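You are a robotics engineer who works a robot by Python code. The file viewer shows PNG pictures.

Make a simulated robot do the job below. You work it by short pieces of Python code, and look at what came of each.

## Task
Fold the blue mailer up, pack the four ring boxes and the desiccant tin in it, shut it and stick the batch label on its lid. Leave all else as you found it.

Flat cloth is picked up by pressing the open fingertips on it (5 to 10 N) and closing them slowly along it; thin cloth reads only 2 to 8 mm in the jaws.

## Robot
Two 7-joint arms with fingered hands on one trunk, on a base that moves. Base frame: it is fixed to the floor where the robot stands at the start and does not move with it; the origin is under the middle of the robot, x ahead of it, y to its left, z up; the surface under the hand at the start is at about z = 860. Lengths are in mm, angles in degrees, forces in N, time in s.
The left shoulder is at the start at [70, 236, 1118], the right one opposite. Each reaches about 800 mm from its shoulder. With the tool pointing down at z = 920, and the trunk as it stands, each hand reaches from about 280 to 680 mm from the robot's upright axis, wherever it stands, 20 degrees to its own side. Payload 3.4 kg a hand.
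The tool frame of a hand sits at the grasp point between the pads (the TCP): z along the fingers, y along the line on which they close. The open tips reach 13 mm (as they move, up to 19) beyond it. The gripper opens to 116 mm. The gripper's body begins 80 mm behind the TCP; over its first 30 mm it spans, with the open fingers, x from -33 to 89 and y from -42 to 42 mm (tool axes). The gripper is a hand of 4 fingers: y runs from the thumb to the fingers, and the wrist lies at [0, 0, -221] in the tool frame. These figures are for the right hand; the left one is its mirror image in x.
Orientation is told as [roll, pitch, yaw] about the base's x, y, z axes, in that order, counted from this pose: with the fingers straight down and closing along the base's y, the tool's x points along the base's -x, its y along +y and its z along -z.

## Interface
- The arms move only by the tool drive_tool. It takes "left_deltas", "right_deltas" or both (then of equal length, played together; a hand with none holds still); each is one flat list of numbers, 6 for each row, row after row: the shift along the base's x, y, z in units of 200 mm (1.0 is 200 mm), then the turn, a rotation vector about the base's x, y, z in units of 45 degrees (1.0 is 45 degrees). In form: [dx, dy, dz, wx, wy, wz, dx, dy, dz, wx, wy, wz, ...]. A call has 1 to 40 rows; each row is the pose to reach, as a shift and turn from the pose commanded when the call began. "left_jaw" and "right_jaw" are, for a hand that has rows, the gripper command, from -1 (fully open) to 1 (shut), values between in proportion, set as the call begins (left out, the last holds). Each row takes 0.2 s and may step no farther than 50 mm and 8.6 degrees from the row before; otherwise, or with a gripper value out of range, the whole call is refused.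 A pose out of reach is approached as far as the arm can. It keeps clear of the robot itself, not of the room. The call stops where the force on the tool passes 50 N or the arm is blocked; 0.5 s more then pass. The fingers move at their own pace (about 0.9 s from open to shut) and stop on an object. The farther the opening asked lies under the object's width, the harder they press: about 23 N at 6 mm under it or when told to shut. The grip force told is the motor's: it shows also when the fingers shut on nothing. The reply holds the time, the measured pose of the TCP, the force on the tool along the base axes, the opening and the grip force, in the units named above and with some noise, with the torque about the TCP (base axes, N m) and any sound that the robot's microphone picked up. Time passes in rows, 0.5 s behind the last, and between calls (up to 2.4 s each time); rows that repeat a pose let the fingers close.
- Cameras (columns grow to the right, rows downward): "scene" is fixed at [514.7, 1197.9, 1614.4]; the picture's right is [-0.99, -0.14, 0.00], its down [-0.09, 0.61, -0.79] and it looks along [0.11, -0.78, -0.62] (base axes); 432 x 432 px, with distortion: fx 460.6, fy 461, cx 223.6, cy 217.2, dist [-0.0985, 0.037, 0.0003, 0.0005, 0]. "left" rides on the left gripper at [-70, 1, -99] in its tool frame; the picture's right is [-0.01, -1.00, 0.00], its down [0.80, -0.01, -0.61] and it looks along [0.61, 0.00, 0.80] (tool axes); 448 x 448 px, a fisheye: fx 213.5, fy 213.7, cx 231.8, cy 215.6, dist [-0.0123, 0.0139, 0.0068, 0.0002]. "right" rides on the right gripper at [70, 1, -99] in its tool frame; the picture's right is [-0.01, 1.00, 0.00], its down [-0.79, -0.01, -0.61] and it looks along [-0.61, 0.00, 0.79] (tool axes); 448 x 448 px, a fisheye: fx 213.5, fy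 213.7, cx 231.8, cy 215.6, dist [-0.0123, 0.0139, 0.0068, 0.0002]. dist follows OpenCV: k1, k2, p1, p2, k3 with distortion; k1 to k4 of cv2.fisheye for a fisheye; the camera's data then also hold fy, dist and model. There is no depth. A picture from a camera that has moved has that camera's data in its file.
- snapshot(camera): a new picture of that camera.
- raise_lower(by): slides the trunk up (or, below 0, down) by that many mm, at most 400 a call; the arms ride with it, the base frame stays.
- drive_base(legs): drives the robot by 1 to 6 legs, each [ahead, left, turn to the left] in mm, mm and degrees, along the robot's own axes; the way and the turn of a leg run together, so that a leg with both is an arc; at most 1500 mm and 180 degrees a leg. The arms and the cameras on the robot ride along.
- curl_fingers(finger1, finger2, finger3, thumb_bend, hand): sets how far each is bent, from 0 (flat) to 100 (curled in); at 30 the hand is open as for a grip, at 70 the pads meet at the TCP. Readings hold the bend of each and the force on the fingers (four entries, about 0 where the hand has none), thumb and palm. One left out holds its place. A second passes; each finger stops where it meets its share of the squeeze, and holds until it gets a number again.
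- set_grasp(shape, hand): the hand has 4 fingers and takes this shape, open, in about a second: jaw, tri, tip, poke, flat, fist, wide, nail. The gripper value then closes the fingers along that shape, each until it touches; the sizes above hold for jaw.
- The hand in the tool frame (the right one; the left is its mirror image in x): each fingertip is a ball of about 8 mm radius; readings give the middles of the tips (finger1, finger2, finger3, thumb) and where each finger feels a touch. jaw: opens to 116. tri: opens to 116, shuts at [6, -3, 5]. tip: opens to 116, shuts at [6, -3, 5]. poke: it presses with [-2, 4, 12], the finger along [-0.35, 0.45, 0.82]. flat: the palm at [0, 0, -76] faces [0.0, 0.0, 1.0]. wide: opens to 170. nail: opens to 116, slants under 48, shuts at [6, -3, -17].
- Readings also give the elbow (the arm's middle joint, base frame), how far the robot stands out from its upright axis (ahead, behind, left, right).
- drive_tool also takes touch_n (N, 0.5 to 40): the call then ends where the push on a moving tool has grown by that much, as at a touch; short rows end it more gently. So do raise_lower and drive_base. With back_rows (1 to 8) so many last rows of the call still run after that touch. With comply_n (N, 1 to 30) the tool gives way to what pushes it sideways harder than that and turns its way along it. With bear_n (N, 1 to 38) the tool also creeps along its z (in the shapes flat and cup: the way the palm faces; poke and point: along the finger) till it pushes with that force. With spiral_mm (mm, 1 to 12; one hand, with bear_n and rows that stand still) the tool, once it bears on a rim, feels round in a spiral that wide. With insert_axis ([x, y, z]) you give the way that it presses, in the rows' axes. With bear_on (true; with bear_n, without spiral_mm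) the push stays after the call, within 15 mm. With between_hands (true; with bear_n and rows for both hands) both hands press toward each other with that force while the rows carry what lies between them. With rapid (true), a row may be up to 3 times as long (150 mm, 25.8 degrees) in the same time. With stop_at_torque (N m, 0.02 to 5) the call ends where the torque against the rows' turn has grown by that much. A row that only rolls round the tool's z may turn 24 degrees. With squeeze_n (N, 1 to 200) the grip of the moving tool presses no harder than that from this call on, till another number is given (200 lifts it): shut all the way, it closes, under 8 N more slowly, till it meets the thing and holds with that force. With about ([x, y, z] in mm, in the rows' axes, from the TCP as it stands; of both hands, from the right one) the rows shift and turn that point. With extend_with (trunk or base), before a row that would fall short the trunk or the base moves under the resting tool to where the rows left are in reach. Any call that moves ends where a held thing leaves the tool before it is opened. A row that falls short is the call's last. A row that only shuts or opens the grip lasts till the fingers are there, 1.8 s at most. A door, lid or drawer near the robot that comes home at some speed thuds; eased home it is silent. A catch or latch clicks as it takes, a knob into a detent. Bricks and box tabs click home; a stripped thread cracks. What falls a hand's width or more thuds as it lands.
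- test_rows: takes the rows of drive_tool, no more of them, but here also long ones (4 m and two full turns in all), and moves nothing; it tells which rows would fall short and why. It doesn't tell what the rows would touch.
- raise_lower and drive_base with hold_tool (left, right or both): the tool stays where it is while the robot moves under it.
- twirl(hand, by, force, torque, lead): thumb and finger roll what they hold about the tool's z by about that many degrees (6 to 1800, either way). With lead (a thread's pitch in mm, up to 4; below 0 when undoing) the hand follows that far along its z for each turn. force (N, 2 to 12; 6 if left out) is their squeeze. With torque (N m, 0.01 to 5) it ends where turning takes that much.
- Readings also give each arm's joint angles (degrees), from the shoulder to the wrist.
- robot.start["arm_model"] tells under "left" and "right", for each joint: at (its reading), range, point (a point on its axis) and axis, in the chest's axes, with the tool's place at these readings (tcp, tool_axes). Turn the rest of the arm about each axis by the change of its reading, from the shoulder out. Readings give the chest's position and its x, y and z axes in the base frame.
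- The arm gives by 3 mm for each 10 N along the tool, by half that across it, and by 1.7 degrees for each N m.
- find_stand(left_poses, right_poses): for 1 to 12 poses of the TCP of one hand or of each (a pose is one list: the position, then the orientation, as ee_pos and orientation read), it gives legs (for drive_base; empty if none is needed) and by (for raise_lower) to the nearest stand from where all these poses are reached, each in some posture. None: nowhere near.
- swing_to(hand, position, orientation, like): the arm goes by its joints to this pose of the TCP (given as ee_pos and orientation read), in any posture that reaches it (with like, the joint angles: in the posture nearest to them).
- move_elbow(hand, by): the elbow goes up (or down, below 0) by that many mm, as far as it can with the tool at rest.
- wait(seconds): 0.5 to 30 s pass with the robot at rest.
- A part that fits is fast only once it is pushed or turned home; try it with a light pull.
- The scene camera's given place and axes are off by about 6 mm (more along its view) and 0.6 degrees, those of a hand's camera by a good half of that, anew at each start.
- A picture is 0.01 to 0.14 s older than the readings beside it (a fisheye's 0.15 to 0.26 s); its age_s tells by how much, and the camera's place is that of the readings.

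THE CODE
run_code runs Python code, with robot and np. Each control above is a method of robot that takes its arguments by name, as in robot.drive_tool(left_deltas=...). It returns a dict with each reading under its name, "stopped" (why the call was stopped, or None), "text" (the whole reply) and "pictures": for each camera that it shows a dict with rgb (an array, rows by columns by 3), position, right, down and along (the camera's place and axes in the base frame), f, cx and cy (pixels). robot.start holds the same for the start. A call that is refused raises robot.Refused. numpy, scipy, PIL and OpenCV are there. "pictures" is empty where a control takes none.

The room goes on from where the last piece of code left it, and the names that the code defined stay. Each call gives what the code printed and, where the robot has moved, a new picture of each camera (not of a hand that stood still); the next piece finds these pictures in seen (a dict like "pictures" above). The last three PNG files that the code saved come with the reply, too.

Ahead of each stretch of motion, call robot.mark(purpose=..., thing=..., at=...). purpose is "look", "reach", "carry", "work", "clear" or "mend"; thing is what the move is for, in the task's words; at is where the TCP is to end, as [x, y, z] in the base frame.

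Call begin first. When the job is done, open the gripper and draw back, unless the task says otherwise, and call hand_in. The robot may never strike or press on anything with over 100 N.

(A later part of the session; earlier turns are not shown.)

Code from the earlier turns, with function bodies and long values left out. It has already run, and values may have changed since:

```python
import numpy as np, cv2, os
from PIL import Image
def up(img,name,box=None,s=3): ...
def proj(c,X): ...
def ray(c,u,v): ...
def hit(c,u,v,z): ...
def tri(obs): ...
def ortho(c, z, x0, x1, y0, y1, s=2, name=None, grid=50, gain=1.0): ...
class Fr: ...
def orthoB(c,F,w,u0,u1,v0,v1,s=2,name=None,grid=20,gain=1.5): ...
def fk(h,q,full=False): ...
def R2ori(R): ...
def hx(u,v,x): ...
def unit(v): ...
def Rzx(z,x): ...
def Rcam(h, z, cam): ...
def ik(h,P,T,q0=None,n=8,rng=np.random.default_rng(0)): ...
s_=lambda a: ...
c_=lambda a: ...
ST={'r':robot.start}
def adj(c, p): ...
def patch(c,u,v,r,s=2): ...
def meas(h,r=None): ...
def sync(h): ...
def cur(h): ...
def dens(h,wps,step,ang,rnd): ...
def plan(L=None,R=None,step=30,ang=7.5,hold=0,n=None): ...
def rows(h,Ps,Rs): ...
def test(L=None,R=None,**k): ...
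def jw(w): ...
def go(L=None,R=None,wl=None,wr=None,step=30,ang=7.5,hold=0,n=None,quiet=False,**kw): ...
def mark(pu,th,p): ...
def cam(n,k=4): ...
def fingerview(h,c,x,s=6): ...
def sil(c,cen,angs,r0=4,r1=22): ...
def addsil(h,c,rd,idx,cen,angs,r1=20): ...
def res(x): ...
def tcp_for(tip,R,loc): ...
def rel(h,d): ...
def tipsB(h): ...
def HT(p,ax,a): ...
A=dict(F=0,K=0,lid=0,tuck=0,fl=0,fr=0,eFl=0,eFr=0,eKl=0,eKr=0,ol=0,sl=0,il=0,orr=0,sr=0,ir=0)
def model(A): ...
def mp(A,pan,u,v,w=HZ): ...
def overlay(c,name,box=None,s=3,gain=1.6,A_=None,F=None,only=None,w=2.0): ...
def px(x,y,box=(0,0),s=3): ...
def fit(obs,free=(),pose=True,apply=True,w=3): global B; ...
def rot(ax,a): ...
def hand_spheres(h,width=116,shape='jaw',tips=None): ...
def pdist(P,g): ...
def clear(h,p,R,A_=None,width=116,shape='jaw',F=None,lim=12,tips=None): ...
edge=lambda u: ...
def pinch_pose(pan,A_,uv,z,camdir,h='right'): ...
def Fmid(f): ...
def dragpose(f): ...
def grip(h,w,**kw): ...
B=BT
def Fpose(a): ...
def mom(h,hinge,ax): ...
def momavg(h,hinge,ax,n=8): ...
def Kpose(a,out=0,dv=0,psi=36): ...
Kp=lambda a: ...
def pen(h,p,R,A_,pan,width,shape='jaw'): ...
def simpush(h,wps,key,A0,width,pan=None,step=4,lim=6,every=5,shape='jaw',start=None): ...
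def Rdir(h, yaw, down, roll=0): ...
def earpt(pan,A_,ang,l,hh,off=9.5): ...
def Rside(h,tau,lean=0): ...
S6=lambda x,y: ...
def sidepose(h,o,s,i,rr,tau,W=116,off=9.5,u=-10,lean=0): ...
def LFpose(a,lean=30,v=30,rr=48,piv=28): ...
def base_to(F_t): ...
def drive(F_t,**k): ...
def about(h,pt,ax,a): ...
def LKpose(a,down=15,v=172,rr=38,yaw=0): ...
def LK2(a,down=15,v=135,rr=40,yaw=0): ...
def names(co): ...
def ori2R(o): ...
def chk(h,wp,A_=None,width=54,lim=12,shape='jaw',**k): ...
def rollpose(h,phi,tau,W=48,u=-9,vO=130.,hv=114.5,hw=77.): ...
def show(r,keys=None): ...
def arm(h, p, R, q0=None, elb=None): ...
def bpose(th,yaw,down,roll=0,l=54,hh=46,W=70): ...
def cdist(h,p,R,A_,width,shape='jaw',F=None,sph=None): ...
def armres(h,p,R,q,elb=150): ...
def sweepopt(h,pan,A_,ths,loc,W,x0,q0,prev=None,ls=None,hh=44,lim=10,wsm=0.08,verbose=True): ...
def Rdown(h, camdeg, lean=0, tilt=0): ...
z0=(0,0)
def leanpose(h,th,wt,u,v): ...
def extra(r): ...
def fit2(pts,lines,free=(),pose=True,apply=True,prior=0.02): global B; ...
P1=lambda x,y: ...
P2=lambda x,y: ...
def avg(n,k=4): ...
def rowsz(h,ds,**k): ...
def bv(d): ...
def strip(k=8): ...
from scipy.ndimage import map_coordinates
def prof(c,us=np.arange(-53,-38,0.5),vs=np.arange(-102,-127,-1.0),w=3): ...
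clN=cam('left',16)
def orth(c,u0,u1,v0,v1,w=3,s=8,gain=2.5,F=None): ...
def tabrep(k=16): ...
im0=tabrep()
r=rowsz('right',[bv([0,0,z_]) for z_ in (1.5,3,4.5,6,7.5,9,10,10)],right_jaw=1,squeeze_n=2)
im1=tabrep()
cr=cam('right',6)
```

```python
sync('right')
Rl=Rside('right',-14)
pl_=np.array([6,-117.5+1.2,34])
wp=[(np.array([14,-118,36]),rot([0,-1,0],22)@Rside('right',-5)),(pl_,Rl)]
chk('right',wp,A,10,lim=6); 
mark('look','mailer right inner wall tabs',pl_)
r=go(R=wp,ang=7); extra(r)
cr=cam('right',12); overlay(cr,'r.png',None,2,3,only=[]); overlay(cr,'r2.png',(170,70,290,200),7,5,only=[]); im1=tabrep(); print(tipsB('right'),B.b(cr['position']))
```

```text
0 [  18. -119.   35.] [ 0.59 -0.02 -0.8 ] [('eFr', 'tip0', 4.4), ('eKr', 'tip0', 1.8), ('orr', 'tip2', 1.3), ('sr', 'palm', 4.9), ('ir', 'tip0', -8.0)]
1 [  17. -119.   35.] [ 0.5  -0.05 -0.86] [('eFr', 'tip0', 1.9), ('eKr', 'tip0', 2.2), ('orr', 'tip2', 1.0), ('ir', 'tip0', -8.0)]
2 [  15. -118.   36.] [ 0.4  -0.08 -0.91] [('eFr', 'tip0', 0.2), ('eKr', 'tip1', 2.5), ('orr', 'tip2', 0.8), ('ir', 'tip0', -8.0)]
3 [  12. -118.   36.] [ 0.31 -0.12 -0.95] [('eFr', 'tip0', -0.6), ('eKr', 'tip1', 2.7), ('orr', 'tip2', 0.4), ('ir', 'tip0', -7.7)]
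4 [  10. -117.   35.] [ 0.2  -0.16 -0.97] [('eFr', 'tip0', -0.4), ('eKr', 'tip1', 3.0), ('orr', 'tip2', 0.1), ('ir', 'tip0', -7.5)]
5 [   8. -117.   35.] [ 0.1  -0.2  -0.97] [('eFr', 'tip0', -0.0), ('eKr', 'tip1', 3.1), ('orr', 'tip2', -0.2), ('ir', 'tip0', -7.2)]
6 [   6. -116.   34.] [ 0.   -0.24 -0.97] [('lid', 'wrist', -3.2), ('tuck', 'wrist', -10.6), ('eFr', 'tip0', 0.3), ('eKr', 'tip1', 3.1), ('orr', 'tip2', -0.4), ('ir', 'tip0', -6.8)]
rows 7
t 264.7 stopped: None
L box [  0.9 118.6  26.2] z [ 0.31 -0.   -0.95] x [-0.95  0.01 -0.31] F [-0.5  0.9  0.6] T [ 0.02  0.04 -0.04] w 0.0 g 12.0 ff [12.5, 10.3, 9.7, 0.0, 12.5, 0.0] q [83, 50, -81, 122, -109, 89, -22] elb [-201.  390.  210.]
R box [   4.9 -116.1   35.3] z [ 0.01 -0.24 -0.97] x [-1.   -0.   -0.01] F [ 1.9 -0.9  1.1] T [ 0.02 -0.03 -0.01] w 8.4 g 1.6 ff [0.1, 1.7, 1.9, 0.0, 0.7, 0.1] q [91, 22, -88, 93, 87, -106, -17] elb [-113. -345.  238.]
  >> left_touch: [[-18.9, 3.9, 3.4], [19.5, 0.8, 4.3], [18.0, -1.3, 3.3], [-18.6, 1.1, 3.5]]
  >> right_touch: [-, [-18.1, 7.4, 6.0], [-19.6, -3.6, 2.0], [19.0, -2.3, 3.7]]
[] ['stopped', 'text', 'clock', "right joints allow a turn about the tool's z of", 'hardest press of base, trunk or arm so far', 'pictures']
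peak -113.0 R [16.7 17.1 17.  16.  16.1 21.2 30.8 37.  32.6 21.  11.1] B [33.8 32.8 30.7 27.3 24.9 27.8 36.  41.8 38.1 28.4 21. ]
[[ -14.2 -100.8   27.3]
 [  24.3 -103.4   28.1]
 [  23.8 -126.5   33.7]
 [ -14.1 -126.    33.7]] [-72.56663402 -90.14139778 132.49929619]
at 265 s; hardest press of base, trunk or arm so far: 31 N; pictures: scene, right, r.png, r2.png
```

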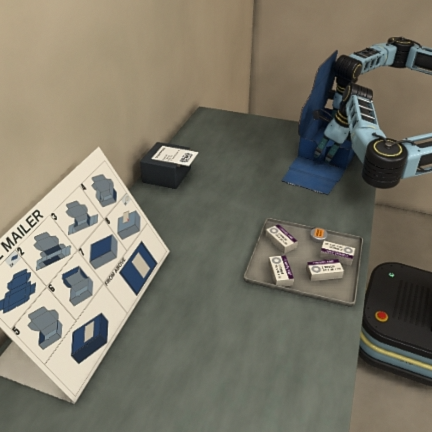

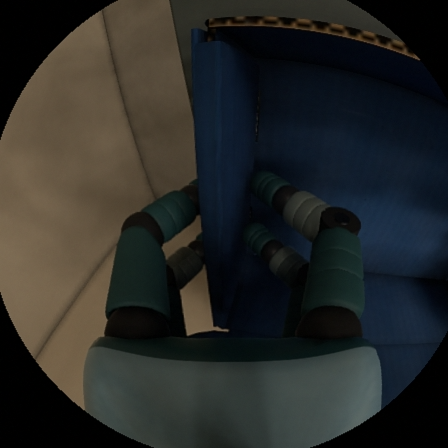

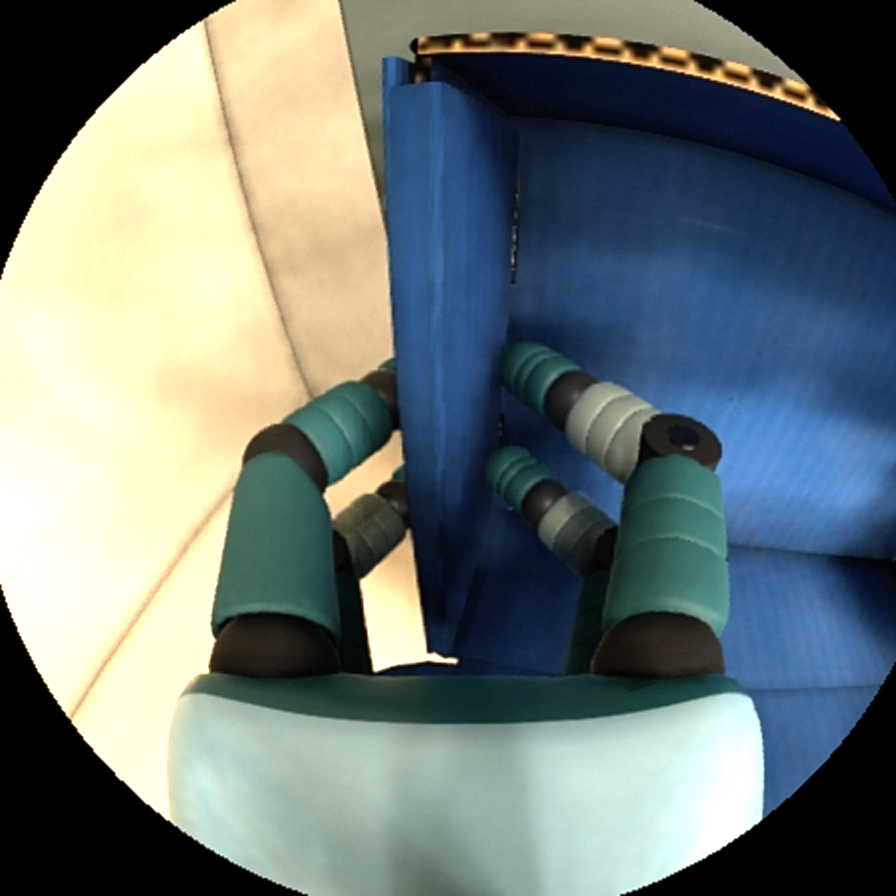

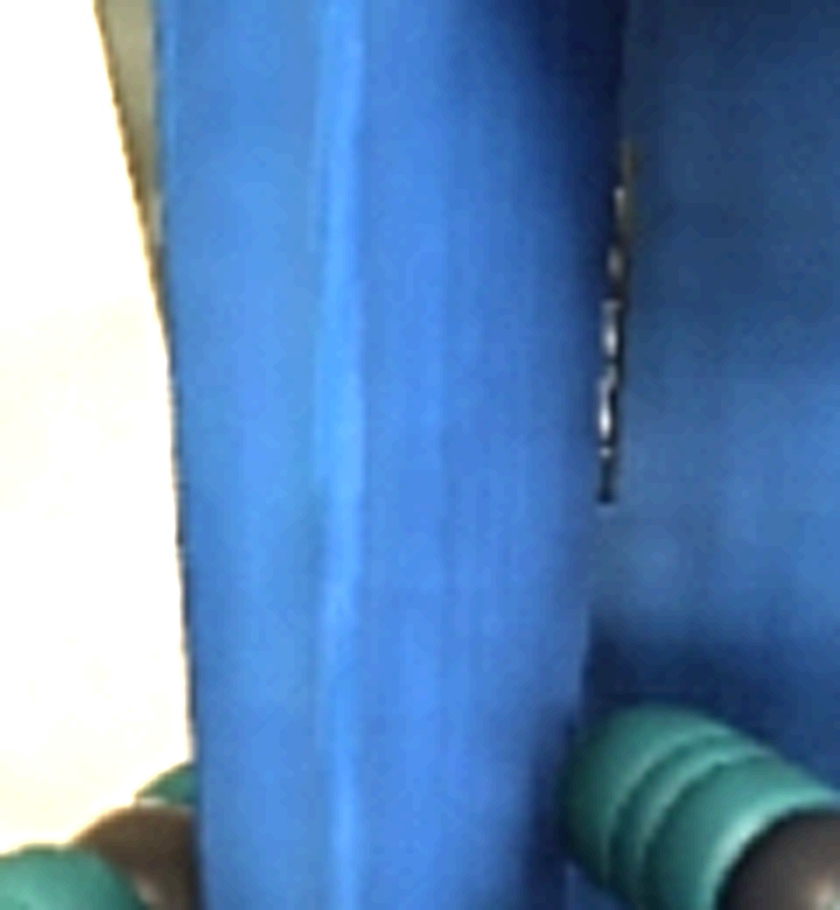

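```python
sync('right'); sync('left')
A.update(F=88,K=89,orr=89,sr=69,ir=108)
pn=np.array([-12,-117.5,22]); Rn=Rside('right',-7)
chk('right',[(pn,Rn)],A,116,lim=6,shape='nail')
mark('mend','mailer right inner wall tabs',[-12,-117,0])
r=robot.set_grasp(shape='nail',hand='right'); show(r); sync('right')
r=go(R=[(pn,Rn)],L=[(rel('left',[0,0,-6]),None)],n=2,hold=1); extra(r)
cr=cam('right',8); overlay(cr,'r.png',None,2,3,only=[]); im1=tabrep(); Image.fromarray(im1).save('l.png')
```

```text
0 [ -12. -118.   22.] [-0.   -0.12 -0.99] [('base', 'tip0', -2.0), ('table', 'tip0', 1.0)]
rows 1
t 265.6 stopped: None
L box [  0.9 118.6  26.1] z [ 0.31 -0.   -0.95] x [-0.95  0.01 -0.31] F [0.6 1.1 0.9] T [ 0.01  0.08 -0.01] w 0.0 g 12.2 ff [12.6, 10.2, 9.7, 0.1, 12.4, 0.1] q [83, 50, -81, 122, -109, 89, -22] elb [-201.  390.  210.]
R box [   5.3 -116.4   34.1] z [ 0.01 -0.24 -0.97] x [-1.   -0.   -0.01] F [ 0.5  0.3 -0.1] T [ 0.04  0.01 -0.01] w 115.2 g 0.1 ff [0.0, 0.1, 0.0, 0.1, 0.0, 0.0] q [91, 22, -88, 93, 87, -106, -17] elb [-113. -345.  238.]
  >> left_touch: [[-18.9, 4.0, 3.6], [18.9, 1.2, 3.7], [17.8, -2.0, 3.0], [-18.0, 0.6, 3.2]]
  off left 2.8 0.5
t 266.6 stopped: None
L box [  0.3 116.9  25.1] z [ 0.31 -0.   -0.95] x [-0.95  0.01 -0.31] F [-1.6  0.7  9.4] T [-0.01 -0.03 -0.07] w 0.0 g 12.4 ff [14.2, 10.4, 9.8, 0.0, 14.4, 0.0] q [83, 50, -81, 122, -110, 89, -22] elb [-203.  391.  208.]
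R box [ -11.2 -115.8   22.1] z [-0.   -0.12 -0.99] x [-1.  0.  0.] F [0.3 1.3 1.5] T [ 0.02  0.03 -0.11] w 115.4 g 0.0 ff [2.5, 0.5, 0.0, 0.0, 0.1, 0.0] q [88, 28, -85, 101, 87, -100, -16] elb [-124. -374.  224.]
  >> left_touch: [[-17.6, 3.7, 4.1], [19.3, 1.4, 3.4], [18.5, -1.9, 3.3], [-17.9, 1.4, 3.6]]
  >> right_touch: [[23.5, 54.1, -19.1], [-19.5, 67.7, 12.2], -, -]
[] ['stopped', 'text', 'clock', "left joints allow a turn about the tool's z of", "right joints allow a turn about the tool's z of", 'hardest press of base, trunk or arm so far', 'pictures']
peak -109.5 R [33.7 34.5 35.1 35.7 36.3 36.9 37.3 37.2 36.6 36.  35.8] B [38.2 39.1 39.8 40.3 40.6 40.9 40.8 40.2 39.1 38.2 37.8]
at 267 s; hardest press of base, trunk or arm so far: 31 N; pictures: scene, right, r.png, l.png
```

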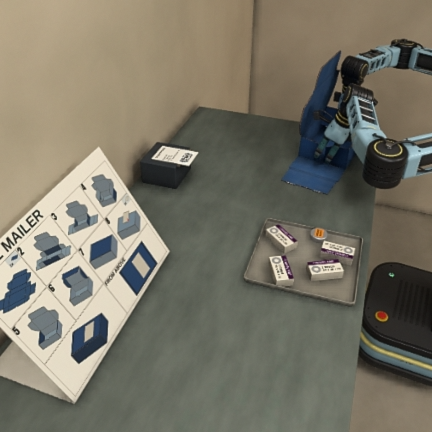

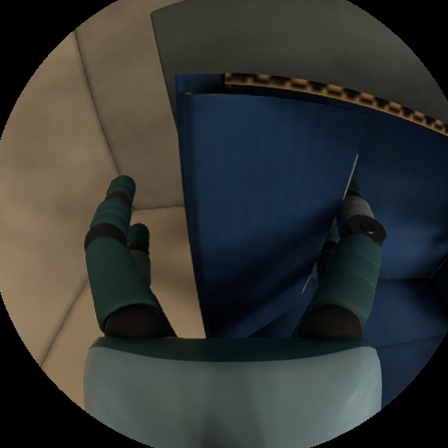

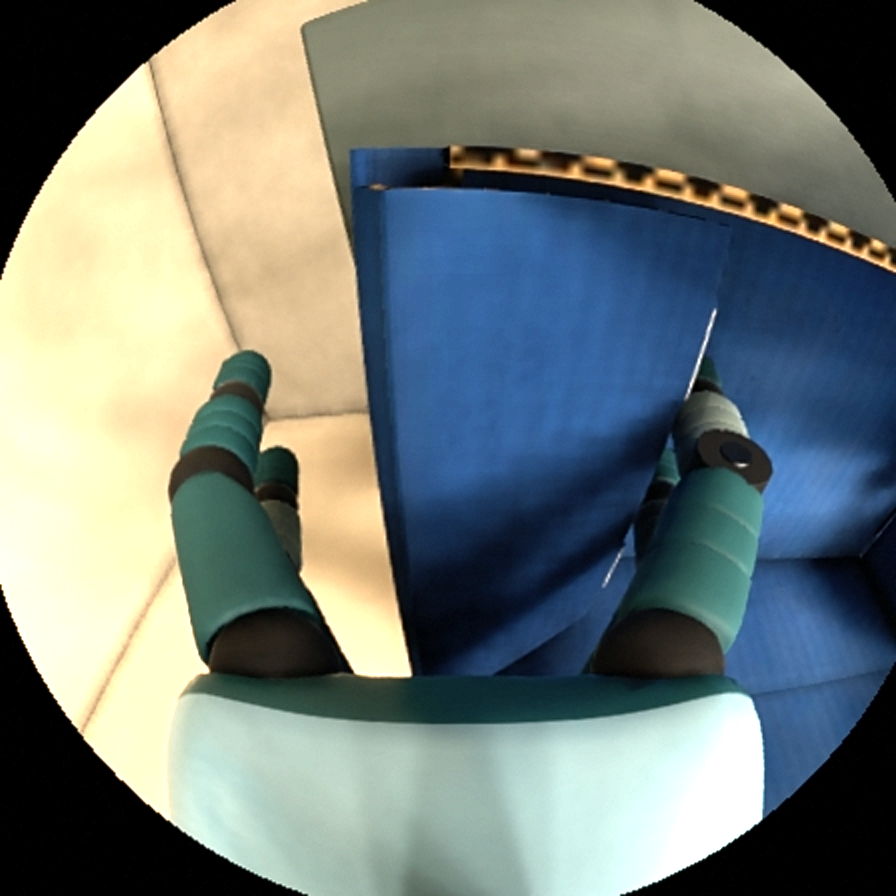

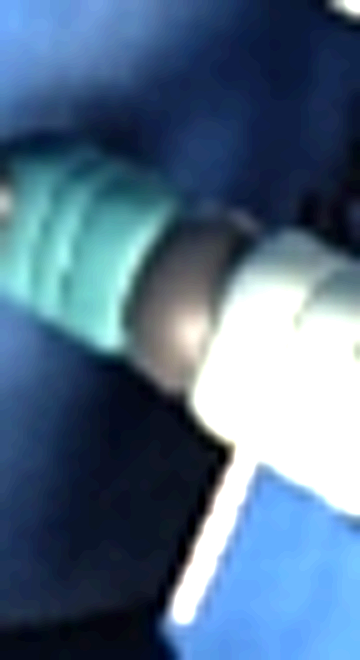

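```python
fit2([(cr,'orr',(-78,-194,0),px(352,151,z0,2)),(cr,'ir',(-74.5,-200.5,0),px(385,188,z0,2)),(cr,'ir',(-72,-272,0),px(732,226,z0,2)),(cr,'ir',(-53,-275,0),px(714,310,z0,2)),(cr,'F',(-150.5,-117,1.5),px(450,158,z0,2))],[],('orr','sr','ir','F'),pose=False)
print(mp(A,'ir',-30,-272),mp(A,'ir',-30,-200.5),tipsB('right'))
wp=[(np.array([-12,-114,40]),Rside('right',-3)),(np.array([-12,-116,62]),Rside('right',2)),(np.array([-12,-128,72]),Rside('right',6))]
r=go(R=wp,step=15,hold=1)
cr=cam('right',4); overlay(cr,'r.png',None,2,3,only=['orr','ir','sr']); print(tipsB('right'))
```

```text
fit [0. 0. 0.] {'orr': 89.5, 'sr': 35.8, 'ir': 90.6, 'F': 81.5} res [ -0.2  47.2   0.6  49.3  -2.9  17.4   0.1  14.6 -28.3   0. ]
[-30.        -59.5092253  38.4146698] [ -30.         -117.45204876   80.30594824] [[ -30.8  -49.9   10.2]
 [   7.3  -51.4   10.6]
 [   8.1 -181.2   24.5]
 [ -29.8 -182.3   25. ]]
t 268.0 stopped: None
L box [ -0.6 117.1  23.9] z [ 0.31 -0.   -0.95] x [-0.95  0.01 -0.31] F [-1.6  0.4  8.2] T [ 0.08 -0.02 -0.01] w 0.0 g 11.7 ff [14.1, 10.3, 9.9, 0.0, 14.3, 0.0] q [82, 50, -81, 122, -110, 89, -22] elb [-203.  391.  208.]
R box [ -12.3 -128.    73.6] z [-0.    0.1  -0.99] x [-1.  0.  0.] F [0.4 0.1 0. ] T [-0.02  0.    0.03] w 115.4 g 0.1 ff [0.0, 0.0, 0.1, 0.1, 0.1, 0.1] q [88, 38, -76, 106, 94, -97, -20] elb [-144. -416.  231.]
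  >> left_touch: [[-18.2, 3.8, 3.4], [19.7, -0.2, 3.3], [17.3, -1.8, 4.2], [-17.9, 1.1, 2.9]]
[[ -31.6  -63.    75.1]
 [   6.3  -62.6   76.7]
 [   6.9 -192.4   61.4]
 [ -31.  -193.4   61.7]]
at 268 s; hardest press of base, trunk or arm so far: 31 N; pictures: scene, right, r.png
```

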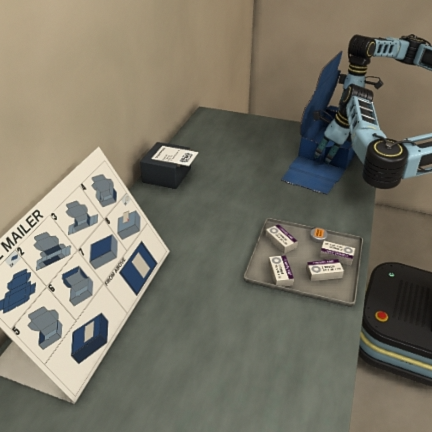

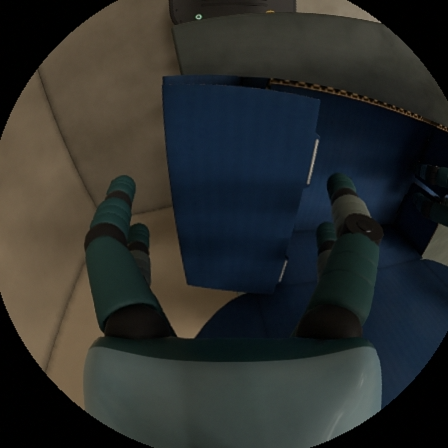

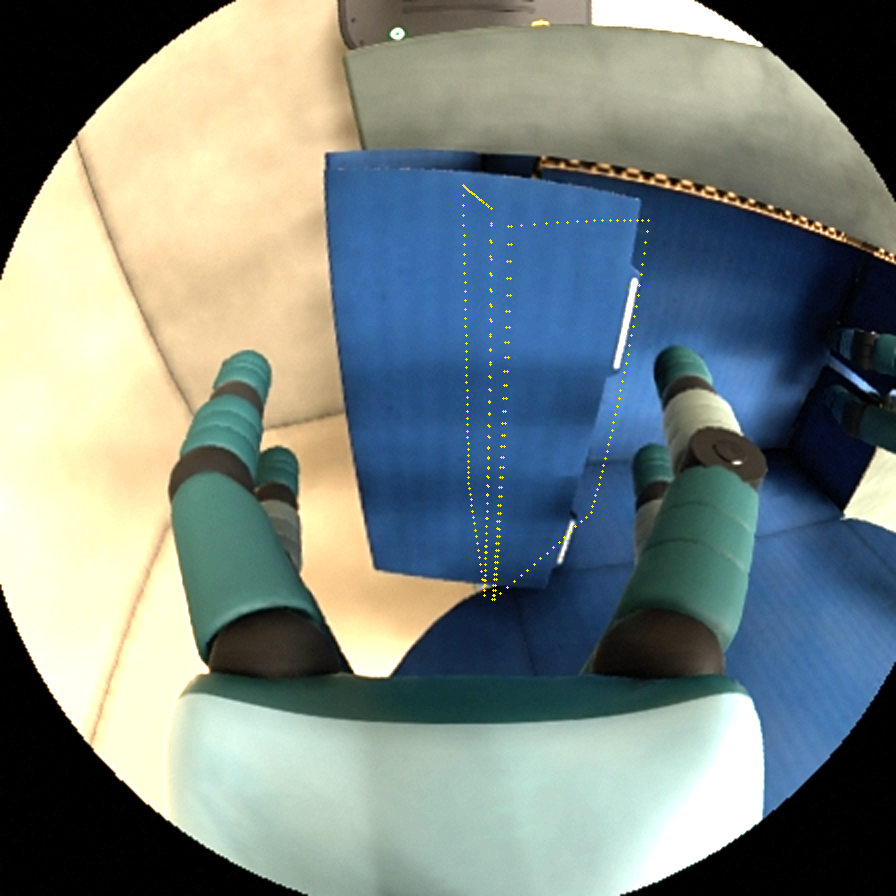

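```python
import inspect
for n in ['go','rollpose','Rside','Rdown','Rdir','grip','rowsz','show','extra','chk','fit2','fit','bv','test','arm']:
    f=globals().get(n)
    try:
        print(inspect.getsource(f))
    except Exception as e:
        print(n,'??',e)
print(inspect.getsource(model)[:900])
cS=cam('scene',6); cL=cam('left',6); cR=cam('right',6)
up(cS['rgb'],'s.png',None,2)
overlay(cL,'l.png',None,2,1.8,only=[]);overlay(cR,'r.png',None,2,1.8,only=[])
```

```text
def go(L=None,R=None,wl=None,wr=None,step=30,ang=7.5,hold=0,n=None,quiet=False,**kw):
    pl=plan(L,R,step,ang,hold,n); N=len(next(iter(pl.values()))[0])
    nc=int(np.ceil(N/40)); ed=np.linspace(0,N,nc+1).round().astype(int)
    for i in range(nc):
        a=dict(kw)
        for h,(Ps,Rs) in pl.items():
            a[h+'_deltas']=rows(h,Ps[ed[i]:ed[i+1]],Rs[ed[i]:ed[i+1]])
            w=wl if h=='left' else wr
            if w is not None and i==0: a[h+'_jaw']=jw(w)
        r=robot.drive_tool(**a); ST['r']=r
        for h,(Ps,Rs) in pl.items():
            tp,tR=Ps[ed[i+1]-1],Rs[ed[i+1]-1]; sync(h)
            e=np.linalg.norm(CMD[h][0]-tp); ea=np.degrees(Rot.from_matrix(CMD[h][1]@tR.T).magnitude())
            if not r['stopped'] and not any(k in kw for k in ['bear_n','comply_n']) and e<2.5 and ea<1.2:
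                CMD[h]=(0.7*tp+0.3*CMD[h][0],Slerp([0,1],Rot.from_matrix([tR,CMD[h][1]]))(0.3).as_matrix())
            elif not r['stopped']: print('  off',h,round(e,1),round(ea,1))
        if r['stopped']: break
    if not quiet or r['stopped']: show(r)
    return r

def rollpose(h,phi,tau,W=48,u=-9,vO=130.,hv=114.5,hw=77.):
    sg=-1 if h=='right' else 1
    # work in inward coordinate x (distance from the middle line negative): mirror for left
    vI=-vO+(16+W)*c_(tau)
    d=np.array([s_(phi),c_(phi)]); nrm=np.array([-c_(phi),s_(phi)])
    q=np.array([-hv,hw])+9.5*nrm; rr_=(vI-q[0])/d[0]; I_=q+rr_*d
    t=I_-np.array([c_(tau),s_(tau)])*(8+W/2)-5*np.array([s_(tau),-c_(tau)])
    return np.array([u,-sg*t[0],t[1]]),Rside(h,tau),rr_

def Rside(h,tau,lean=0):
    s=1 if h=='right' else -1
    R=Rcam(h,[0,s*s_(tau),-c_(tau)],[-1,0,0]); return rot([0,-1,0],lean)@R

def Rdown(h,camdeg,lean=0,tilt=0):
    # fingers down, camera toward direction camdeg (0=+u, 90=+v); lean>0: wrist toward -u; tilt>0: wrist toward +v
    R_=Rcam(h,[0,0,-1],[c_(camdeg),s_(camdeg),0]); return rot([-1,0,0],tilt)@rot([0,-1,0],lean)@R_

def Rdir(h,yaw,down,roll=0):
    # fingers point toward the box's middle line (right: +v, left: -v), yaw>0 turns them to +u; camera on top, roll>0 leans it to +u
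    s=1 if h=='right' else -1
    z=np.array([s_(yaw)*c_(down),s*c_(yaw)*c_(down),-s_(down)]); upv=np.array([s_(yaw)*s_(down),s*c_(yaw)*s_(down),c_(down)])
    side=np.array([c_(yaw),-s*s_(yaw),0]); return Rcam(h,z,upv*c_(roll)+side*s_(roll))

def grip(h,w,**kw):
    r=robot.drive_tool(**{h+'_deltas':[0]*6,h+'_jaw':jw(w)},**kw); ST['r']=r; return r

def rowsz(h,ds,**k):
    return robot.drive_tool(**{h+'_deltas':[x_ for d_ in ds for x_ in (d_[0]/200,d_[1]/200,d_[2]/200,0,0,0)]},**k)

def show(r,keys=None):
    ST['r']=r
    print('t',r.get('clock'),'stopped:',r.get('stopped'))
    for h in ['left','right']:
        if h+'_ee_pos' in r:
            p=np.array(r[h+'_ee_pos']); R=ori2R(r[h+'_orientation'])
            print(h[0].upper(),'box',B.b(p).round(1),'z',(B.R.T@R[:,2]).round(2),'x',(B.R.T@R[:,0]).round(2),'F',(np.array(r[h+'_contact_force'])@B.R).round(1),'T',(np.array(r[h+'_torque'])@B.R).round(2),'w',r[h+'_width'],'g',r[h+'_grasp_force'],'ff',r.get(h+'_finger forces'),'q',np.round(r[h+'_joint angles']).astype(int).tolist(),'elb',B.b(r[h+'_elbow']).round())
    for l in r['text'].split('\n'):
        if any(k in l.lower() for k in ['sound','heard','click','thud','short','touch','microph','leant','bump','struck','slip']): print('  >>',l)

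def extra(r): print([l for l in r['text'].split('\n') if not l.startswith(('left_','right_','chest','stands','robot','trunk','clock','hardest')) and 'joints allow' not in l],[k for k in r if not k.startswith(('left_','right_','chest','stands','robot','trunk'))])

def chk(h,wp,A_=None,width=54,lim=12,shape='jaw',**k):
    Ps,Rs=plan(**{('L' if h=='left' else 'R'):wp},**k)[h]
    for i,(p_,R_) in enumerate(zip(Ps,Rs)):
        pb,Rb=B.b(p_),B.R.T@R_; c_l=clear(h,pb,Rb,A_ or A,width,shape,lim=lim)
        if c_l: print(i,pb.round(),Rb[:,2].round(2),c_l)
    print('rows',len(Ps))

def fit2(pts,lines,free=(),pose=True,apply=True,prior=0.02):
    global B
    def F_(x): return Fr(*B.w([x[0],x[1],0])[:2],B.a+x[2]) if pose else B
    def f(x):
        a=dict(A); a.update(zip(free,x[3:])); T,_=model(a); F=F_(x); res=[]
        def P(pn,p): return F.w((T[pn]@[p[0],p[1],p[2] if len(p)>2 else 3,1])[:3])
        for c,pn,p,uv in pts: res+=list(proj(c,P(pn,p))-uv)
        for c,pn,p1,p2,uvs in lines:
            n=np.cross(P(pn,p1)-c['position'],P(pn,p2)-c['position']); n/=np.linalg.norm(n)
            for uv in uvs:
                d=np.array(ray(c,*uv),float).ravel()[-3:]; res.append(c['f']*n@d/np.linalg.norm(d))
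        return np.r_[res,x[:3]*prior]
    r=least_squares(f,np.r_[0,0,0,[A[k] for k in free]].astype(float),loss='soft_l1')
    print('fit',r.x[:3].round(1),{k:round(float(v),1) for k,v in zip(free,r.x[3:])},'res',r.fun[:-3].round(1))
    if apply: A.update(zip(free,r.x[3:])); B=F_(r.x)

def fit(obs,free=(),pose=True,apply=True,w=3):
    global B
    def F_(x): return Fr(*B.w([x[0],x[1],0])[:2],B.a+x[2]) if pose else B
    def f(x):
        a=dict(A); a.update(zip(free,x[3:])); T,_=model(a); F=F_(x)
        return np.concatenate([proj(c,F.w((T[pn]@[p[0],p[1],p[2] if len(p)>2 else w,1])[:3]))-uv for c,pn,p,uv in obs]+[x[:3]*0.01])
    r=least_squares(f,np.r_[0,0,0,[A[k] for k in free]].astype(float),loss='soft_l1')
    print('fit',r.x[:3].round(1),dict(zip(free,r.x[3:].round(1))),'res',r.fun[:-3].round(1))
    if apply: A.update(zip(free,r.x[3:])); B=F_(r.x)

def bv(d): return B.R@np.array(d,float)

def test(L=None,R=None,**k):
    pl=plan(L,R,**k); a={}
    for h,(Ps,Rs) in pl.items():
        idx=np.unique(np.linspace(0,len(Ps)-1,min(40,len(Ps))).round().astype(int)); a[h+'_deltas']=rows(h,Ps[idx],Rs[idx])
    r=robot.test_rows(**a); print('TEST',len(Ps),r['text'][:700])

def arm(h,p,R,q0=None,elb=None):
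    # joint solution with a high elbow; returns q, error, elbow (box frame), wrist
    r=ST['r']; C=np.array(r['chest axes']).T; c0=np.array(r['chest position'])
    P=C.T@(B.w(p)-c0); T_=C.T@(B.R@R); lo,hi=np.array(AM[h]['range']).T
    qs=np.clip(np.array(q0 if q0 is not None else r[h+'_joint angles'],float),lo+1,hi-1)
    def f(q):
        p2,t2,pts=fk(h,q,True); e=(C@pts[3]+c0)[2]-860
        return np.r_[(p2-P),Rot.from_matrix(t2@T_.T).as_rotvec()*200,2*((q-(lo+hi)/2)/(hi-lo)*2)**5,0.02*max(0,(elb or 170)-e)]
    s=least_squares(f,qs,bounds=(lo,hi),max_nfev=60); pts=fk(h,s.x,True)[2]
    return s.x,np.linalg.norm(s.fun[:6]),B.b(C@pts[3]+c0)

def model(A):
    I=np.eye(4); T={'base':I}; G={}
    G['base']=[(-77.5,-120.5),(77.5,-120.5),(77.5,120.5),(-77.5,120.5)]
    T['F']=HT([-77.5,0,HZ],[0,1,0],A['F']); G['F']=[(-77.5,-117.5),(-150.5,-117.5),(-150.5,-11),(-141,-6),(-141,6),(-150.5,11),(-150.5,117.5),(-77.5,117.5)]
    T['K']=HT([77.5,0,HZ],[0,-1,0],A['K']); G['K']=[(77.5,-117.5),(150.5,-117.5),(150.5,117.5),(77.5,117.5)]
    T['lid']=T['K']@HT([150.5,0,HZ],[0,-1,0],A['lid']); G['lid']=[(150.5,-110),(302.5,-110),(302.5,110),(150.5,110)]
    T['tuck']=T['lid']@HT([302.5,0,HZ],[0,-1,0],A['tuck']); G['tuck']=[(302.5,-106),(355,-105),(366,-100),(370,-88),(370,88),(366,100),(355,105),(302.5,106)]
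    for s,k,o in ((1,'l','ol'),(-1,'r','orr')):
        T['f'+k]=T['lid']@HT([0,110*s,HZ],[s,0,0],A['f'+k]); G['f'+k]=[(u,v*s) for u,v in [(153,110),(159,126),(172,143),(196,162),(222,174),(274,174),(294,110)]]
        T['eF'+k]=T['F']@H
at 268 s; hardest press of base, trunk or arm so far: 31 N; pictures: s.png, l.png, r.png
```

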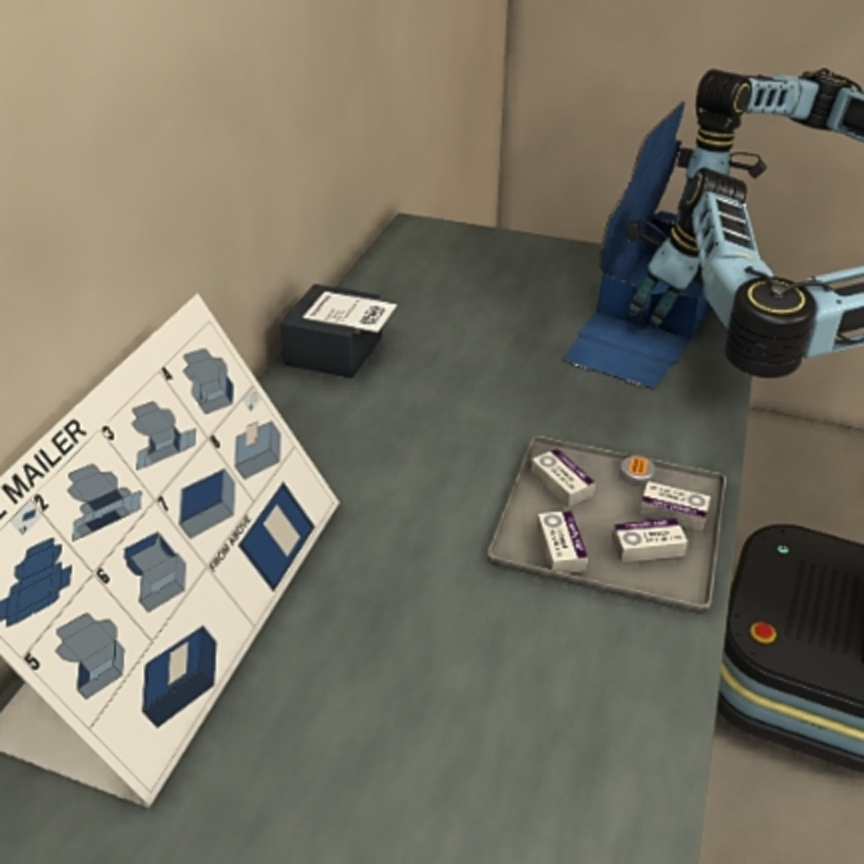

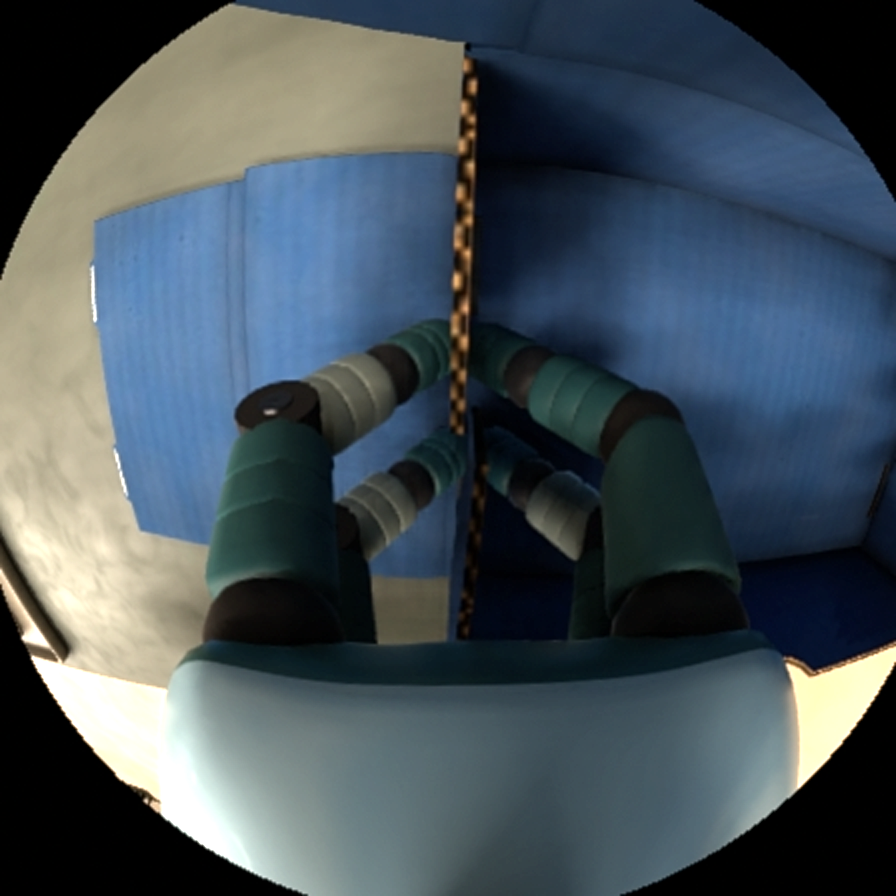

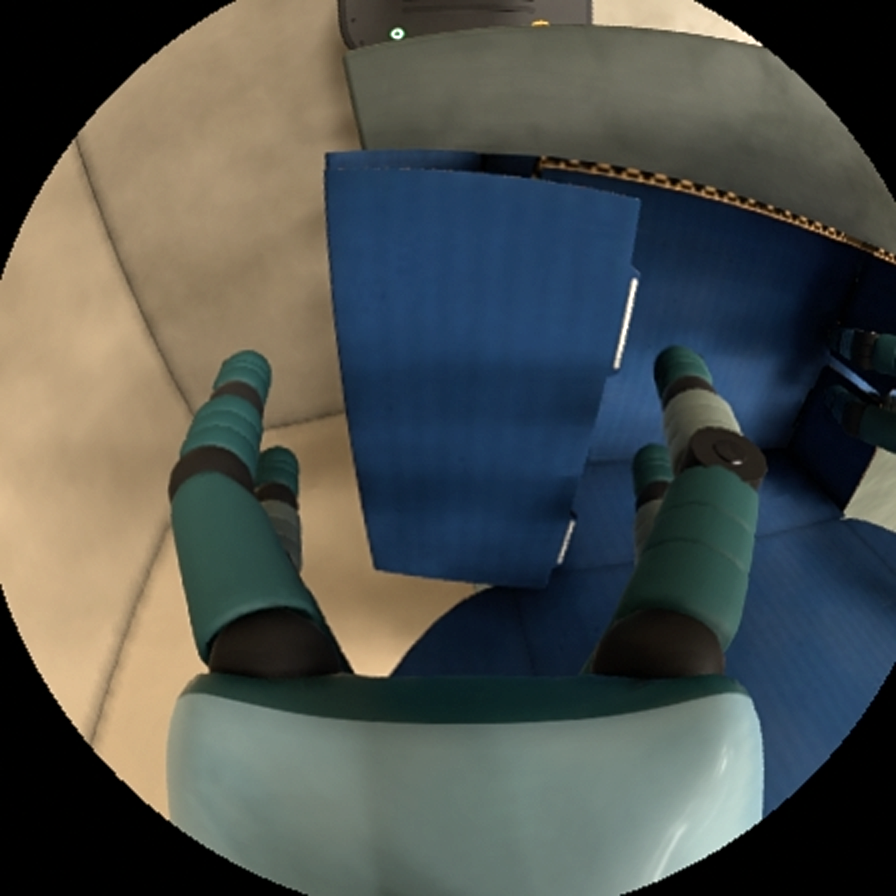

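```python
a_=overlay(cR,None,(150,60,448,310),4,2.6,only=[])
Image.fromarray(a_).save('r.png')
overlay(cL,'l.png',(330,90,448,350),5,4,only=[])
print(tipsB('right'),tipsB('left')); show(ST['r'])
```

```text
[[ -31.6  -63.    75.1]
 [   6.3  -62.6   76.7]
 [   6.9 -192.4   61.4]
 [ -31.  -193.4   61.7]] [[ 18.3 125.8  26.4]
 [-17.8 122.6  15.1]
 [-17.2 110.5  13.4]
 [ 17.7 112.8  26.3]]
t 268.0 stopped: None
L box [ -0.6 117.1  23.9] z [ 0.31 -0.   -0.95] x [-0.95  0.01 -0.31] F [-1.6  0.4  8.2] T [ 0.08 -0.02 -0.01] w 0.0 g 11.7 ff [14.1, 10.3, 9.9, 0.0, 14.3, 0.0] q [82, 50, -81, 122, -110, 89, -22] elb [-203.  391.  208.]
R box [ -12.3 -128.    73.6] z [-0.    0.1  -0.99] x [-1.  0.  0.] F [0.4 0.1 0. ] T [-0.02  0.    0.03] w 115.4 g 0.1 ff [0.0, 0.0, 0.1, 0.1, 0.1, 0.1] q [88, 38, -76, 106, 94, -97, -20] elb [-144. -416.  231.]
  >> left_touch: [[-18.2, 3.8, 3.4], [19.7, -0.2, 3.3], [17.3, -1.8, 4.2], [-17.9, 1.1, 2.9]]
at 268 s; hardest press of base, trunk or arm so far: 31 N; pictures: r.png, l.png
```

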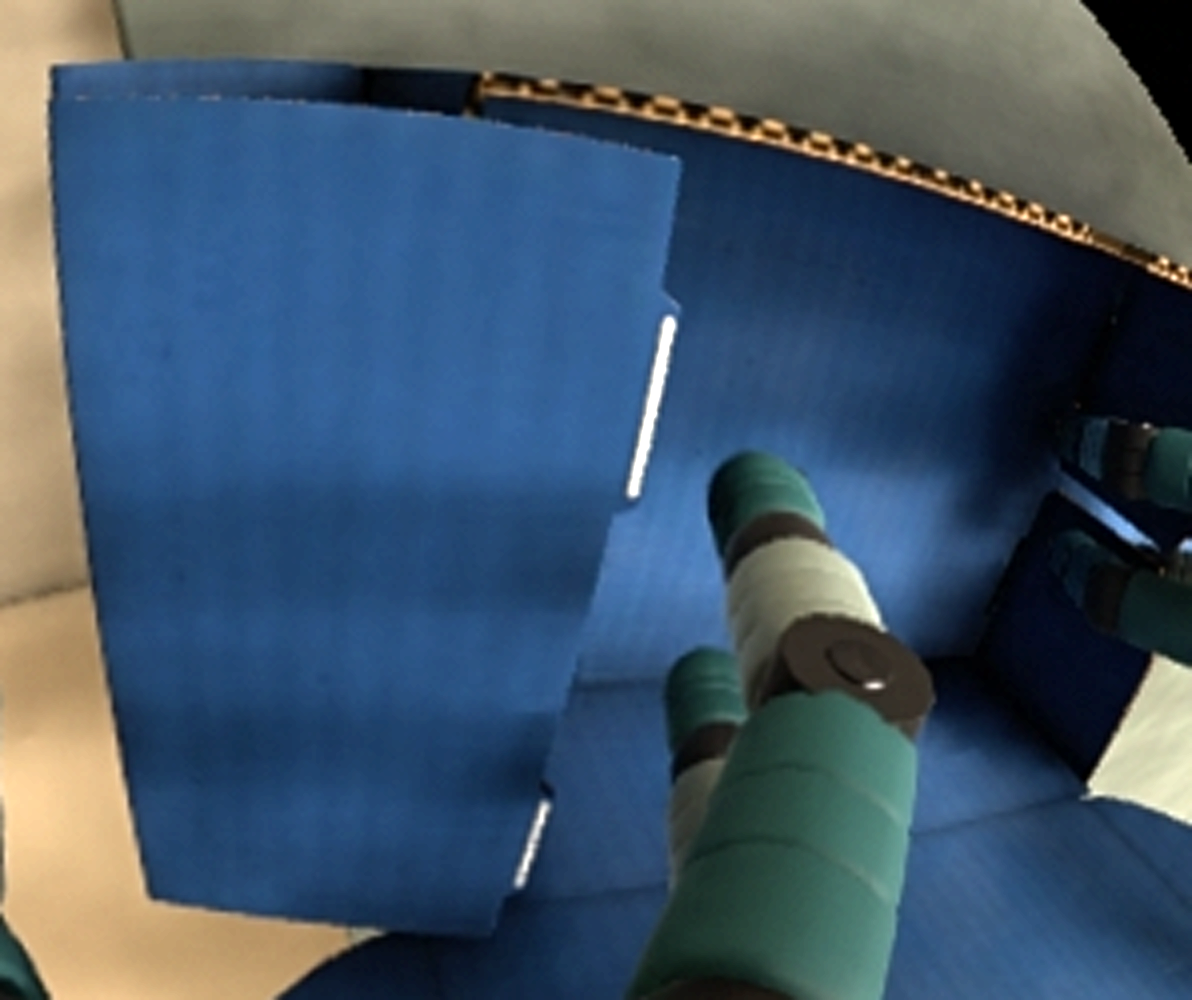

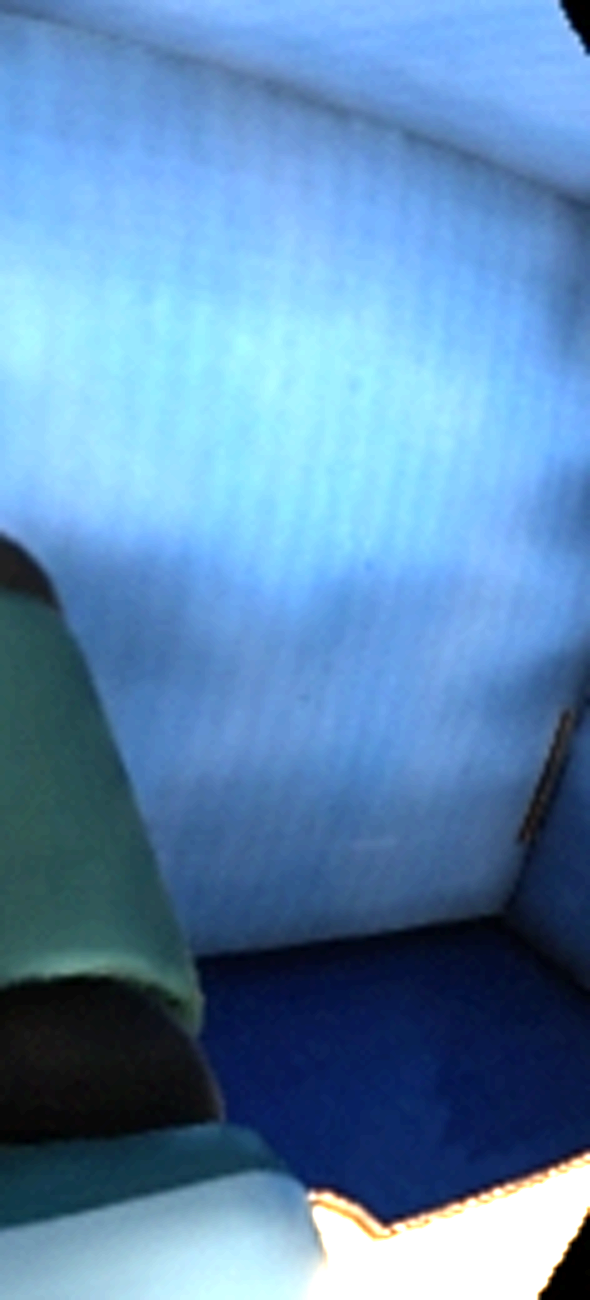

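```python
bx=(150,60)
P_=lambda x,y: px(x,y,bx,4)
A.update(F=89.5,K=89.5,orr=60,sr=35,ir=85)
pts=[(cR,'ir',(-72,-272,0),P_(680,157)),(cR,'ir',(-74.5,-200.5,0),P_(51,99)),(cR,'ir',(74.5,-200.5,0),P_(150,897)),(cR,'ir',(72,-272,0),P_(492,935)),(cR,'orr',(-78,-194,1.5),P_(51,66)),
(cR,'F',(-150.5,-117.5,0),P_(482,72))]
lines=[(cR,'F',(-150.5,-117.5,0),(-150.5,-20,0),[P_(600,83),P_(800,127),P_(1000,190)]),(cR,'base',(-74.5,-100,3),(-74.5,100,3),[P_(585,686),P_(665,680),P_(960,657)]),
(cR,'base',(74.5,-100,3),(74.5,100,3),[P_(560,900),P_(665,888),P_(920,833),P_(1070,798)])]
fit2(pts,lines,free=('orr','sr','ir','F'),apply=False)
fit2(pts,lines[:2],free=('orr','sr','ir','F'),apply=False)
fit2(pts,lines[:1],free=('orr','sr','ir'),apply=False)
overlay(cR,'r.png',(150,60,448,310),4,2.6,w=1.5)
```

```text
fit [ 28.7 -24.3 -17.1] {'orr': 55.6, 'sr': 76.0, 'ir': 44.1, 'F': 78.1} res [ -8.1  31.1  11.1   0.8 -34.9  -2.7 -39.1   0.3   6.4   0.6  -0.2  -9.9   0.9 -11.1 -23.  102.6  92.7  50.4  35.2  29.2   9.9  -0.5]
fit [-5.2  2.6 -3.6] {'orr': 51.5, 'sr': 46.0, 'ir': 67.8, 'F': 89.9} res [ -0.4   0.6   1.5  -0.   -0.3  -1.8  -1.7   0.    3.4   1.2  -0.8  -1.4  -0.2  -0.3  -0.7 129.7 123.7  93. ]
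fit [-5.3  2.8 -3.4] {'orr': 51.5, 'sr': 45.5, 'ir': 68.3} res [-0.6  0.8  1.3  0.5  0.  -1.7 -1.4  0.1  3.3  1.7 -0.8 -2.2  0.6  0.5  0.1]
at 268 s; hardest press of base, trunk or arm so far: 31 N; pictures: r.png
```

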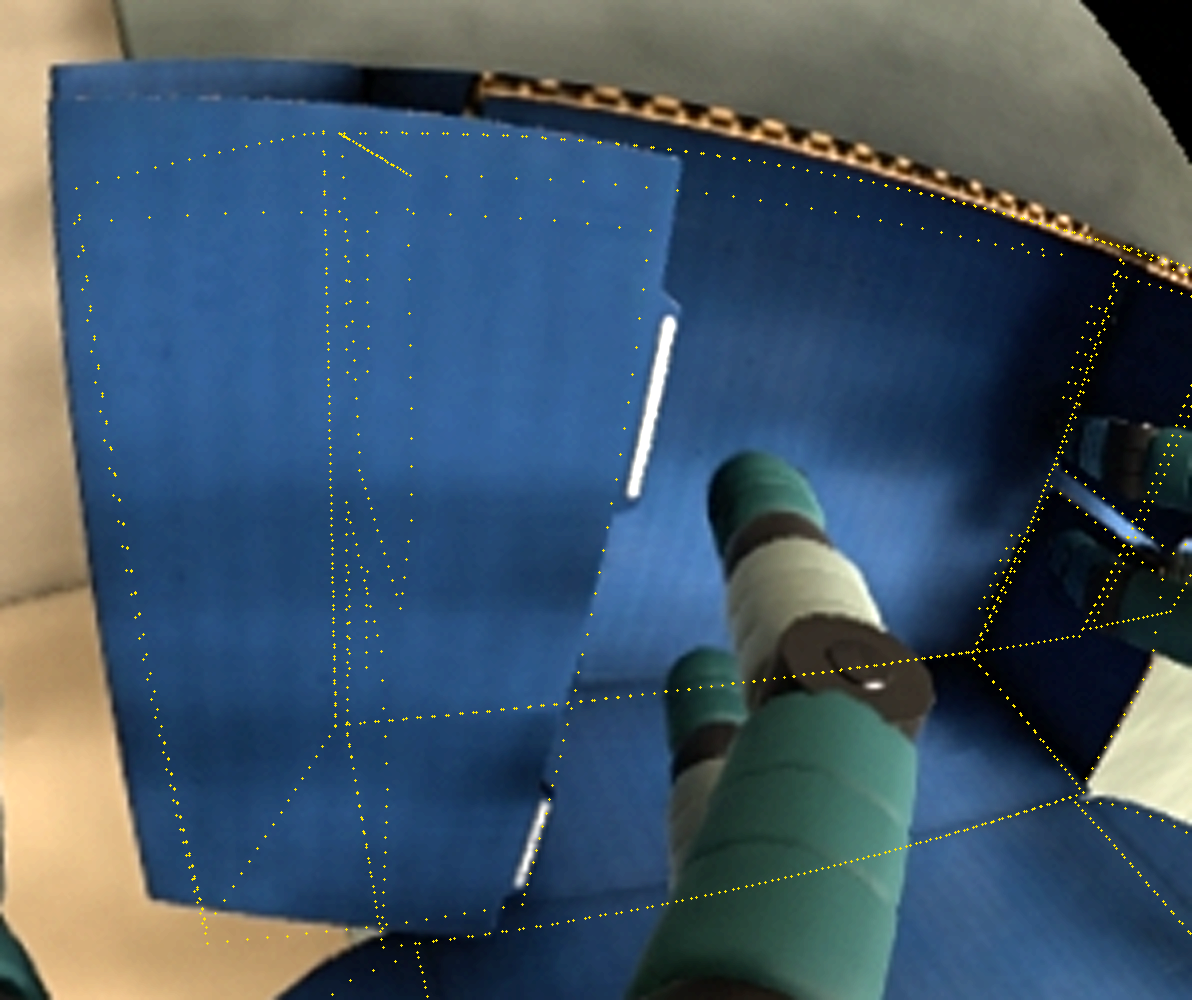

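```python
Q_=lambda x,y: px(x,y,(0,0),2)
lines=[(cR,'F',(-150.5,-117.5,0),(-150.5,-20,0),[P_(600,83),P_(800,127),P_(1000,190)]),(cR,'base',(75.5,-100,3),(75.5,100,3),[P_(585,686),P_(665,680),P_(960,657)]),
(cR,'K',(150.5,-100,3),(150.5,100,3),[P_(560,900),P_(665,888),P_(920,833),P_(1070,798)])]
pts2=pts+[(cL,'ol',(78,194,3),Q_(246,168)),(cL,'il',(72,272,3),Q_(95,220)),(cL,'il',(-72,272,3),Q_(140,529)),(cL,'base',(-75.5,-116,3),px(503,912,(330,90),5))]
fit2(pts2,lines,free=('orr','sr','ir','F','K'),apply=True)
overlay(cR,'r.png',(150,60,448,310),4,2.6,w=1.5);overlay(cL,'l.png',None,2.5,2,w=3);print(B.o,B.a)
```

```text
fit [-5.9  2.6 -3.3] {'orr': 51.7, 'sr': 45.5, 'ir': 68.0, 'F': 90.2, 'K': 88.1} res [-0.6  0.1  0.9  0.2  0.2 -1.6 -1.   0.2  2.9  1.4 -1.8 -1.2  0.8  0.1 -1.1 -0.7 -1.4  2.1 -1.5  0.6 -0.3 -0.2 -0.3  2.   1.6  0.9 -0.   0.7 -0.7 -0.1]
[ 322.08238524 -161.50851271  860.        ] -21.627015847066808
at 268 s; hardest press of base, trunk or arm so far: 31 N; pictures: r.png, l.png
```

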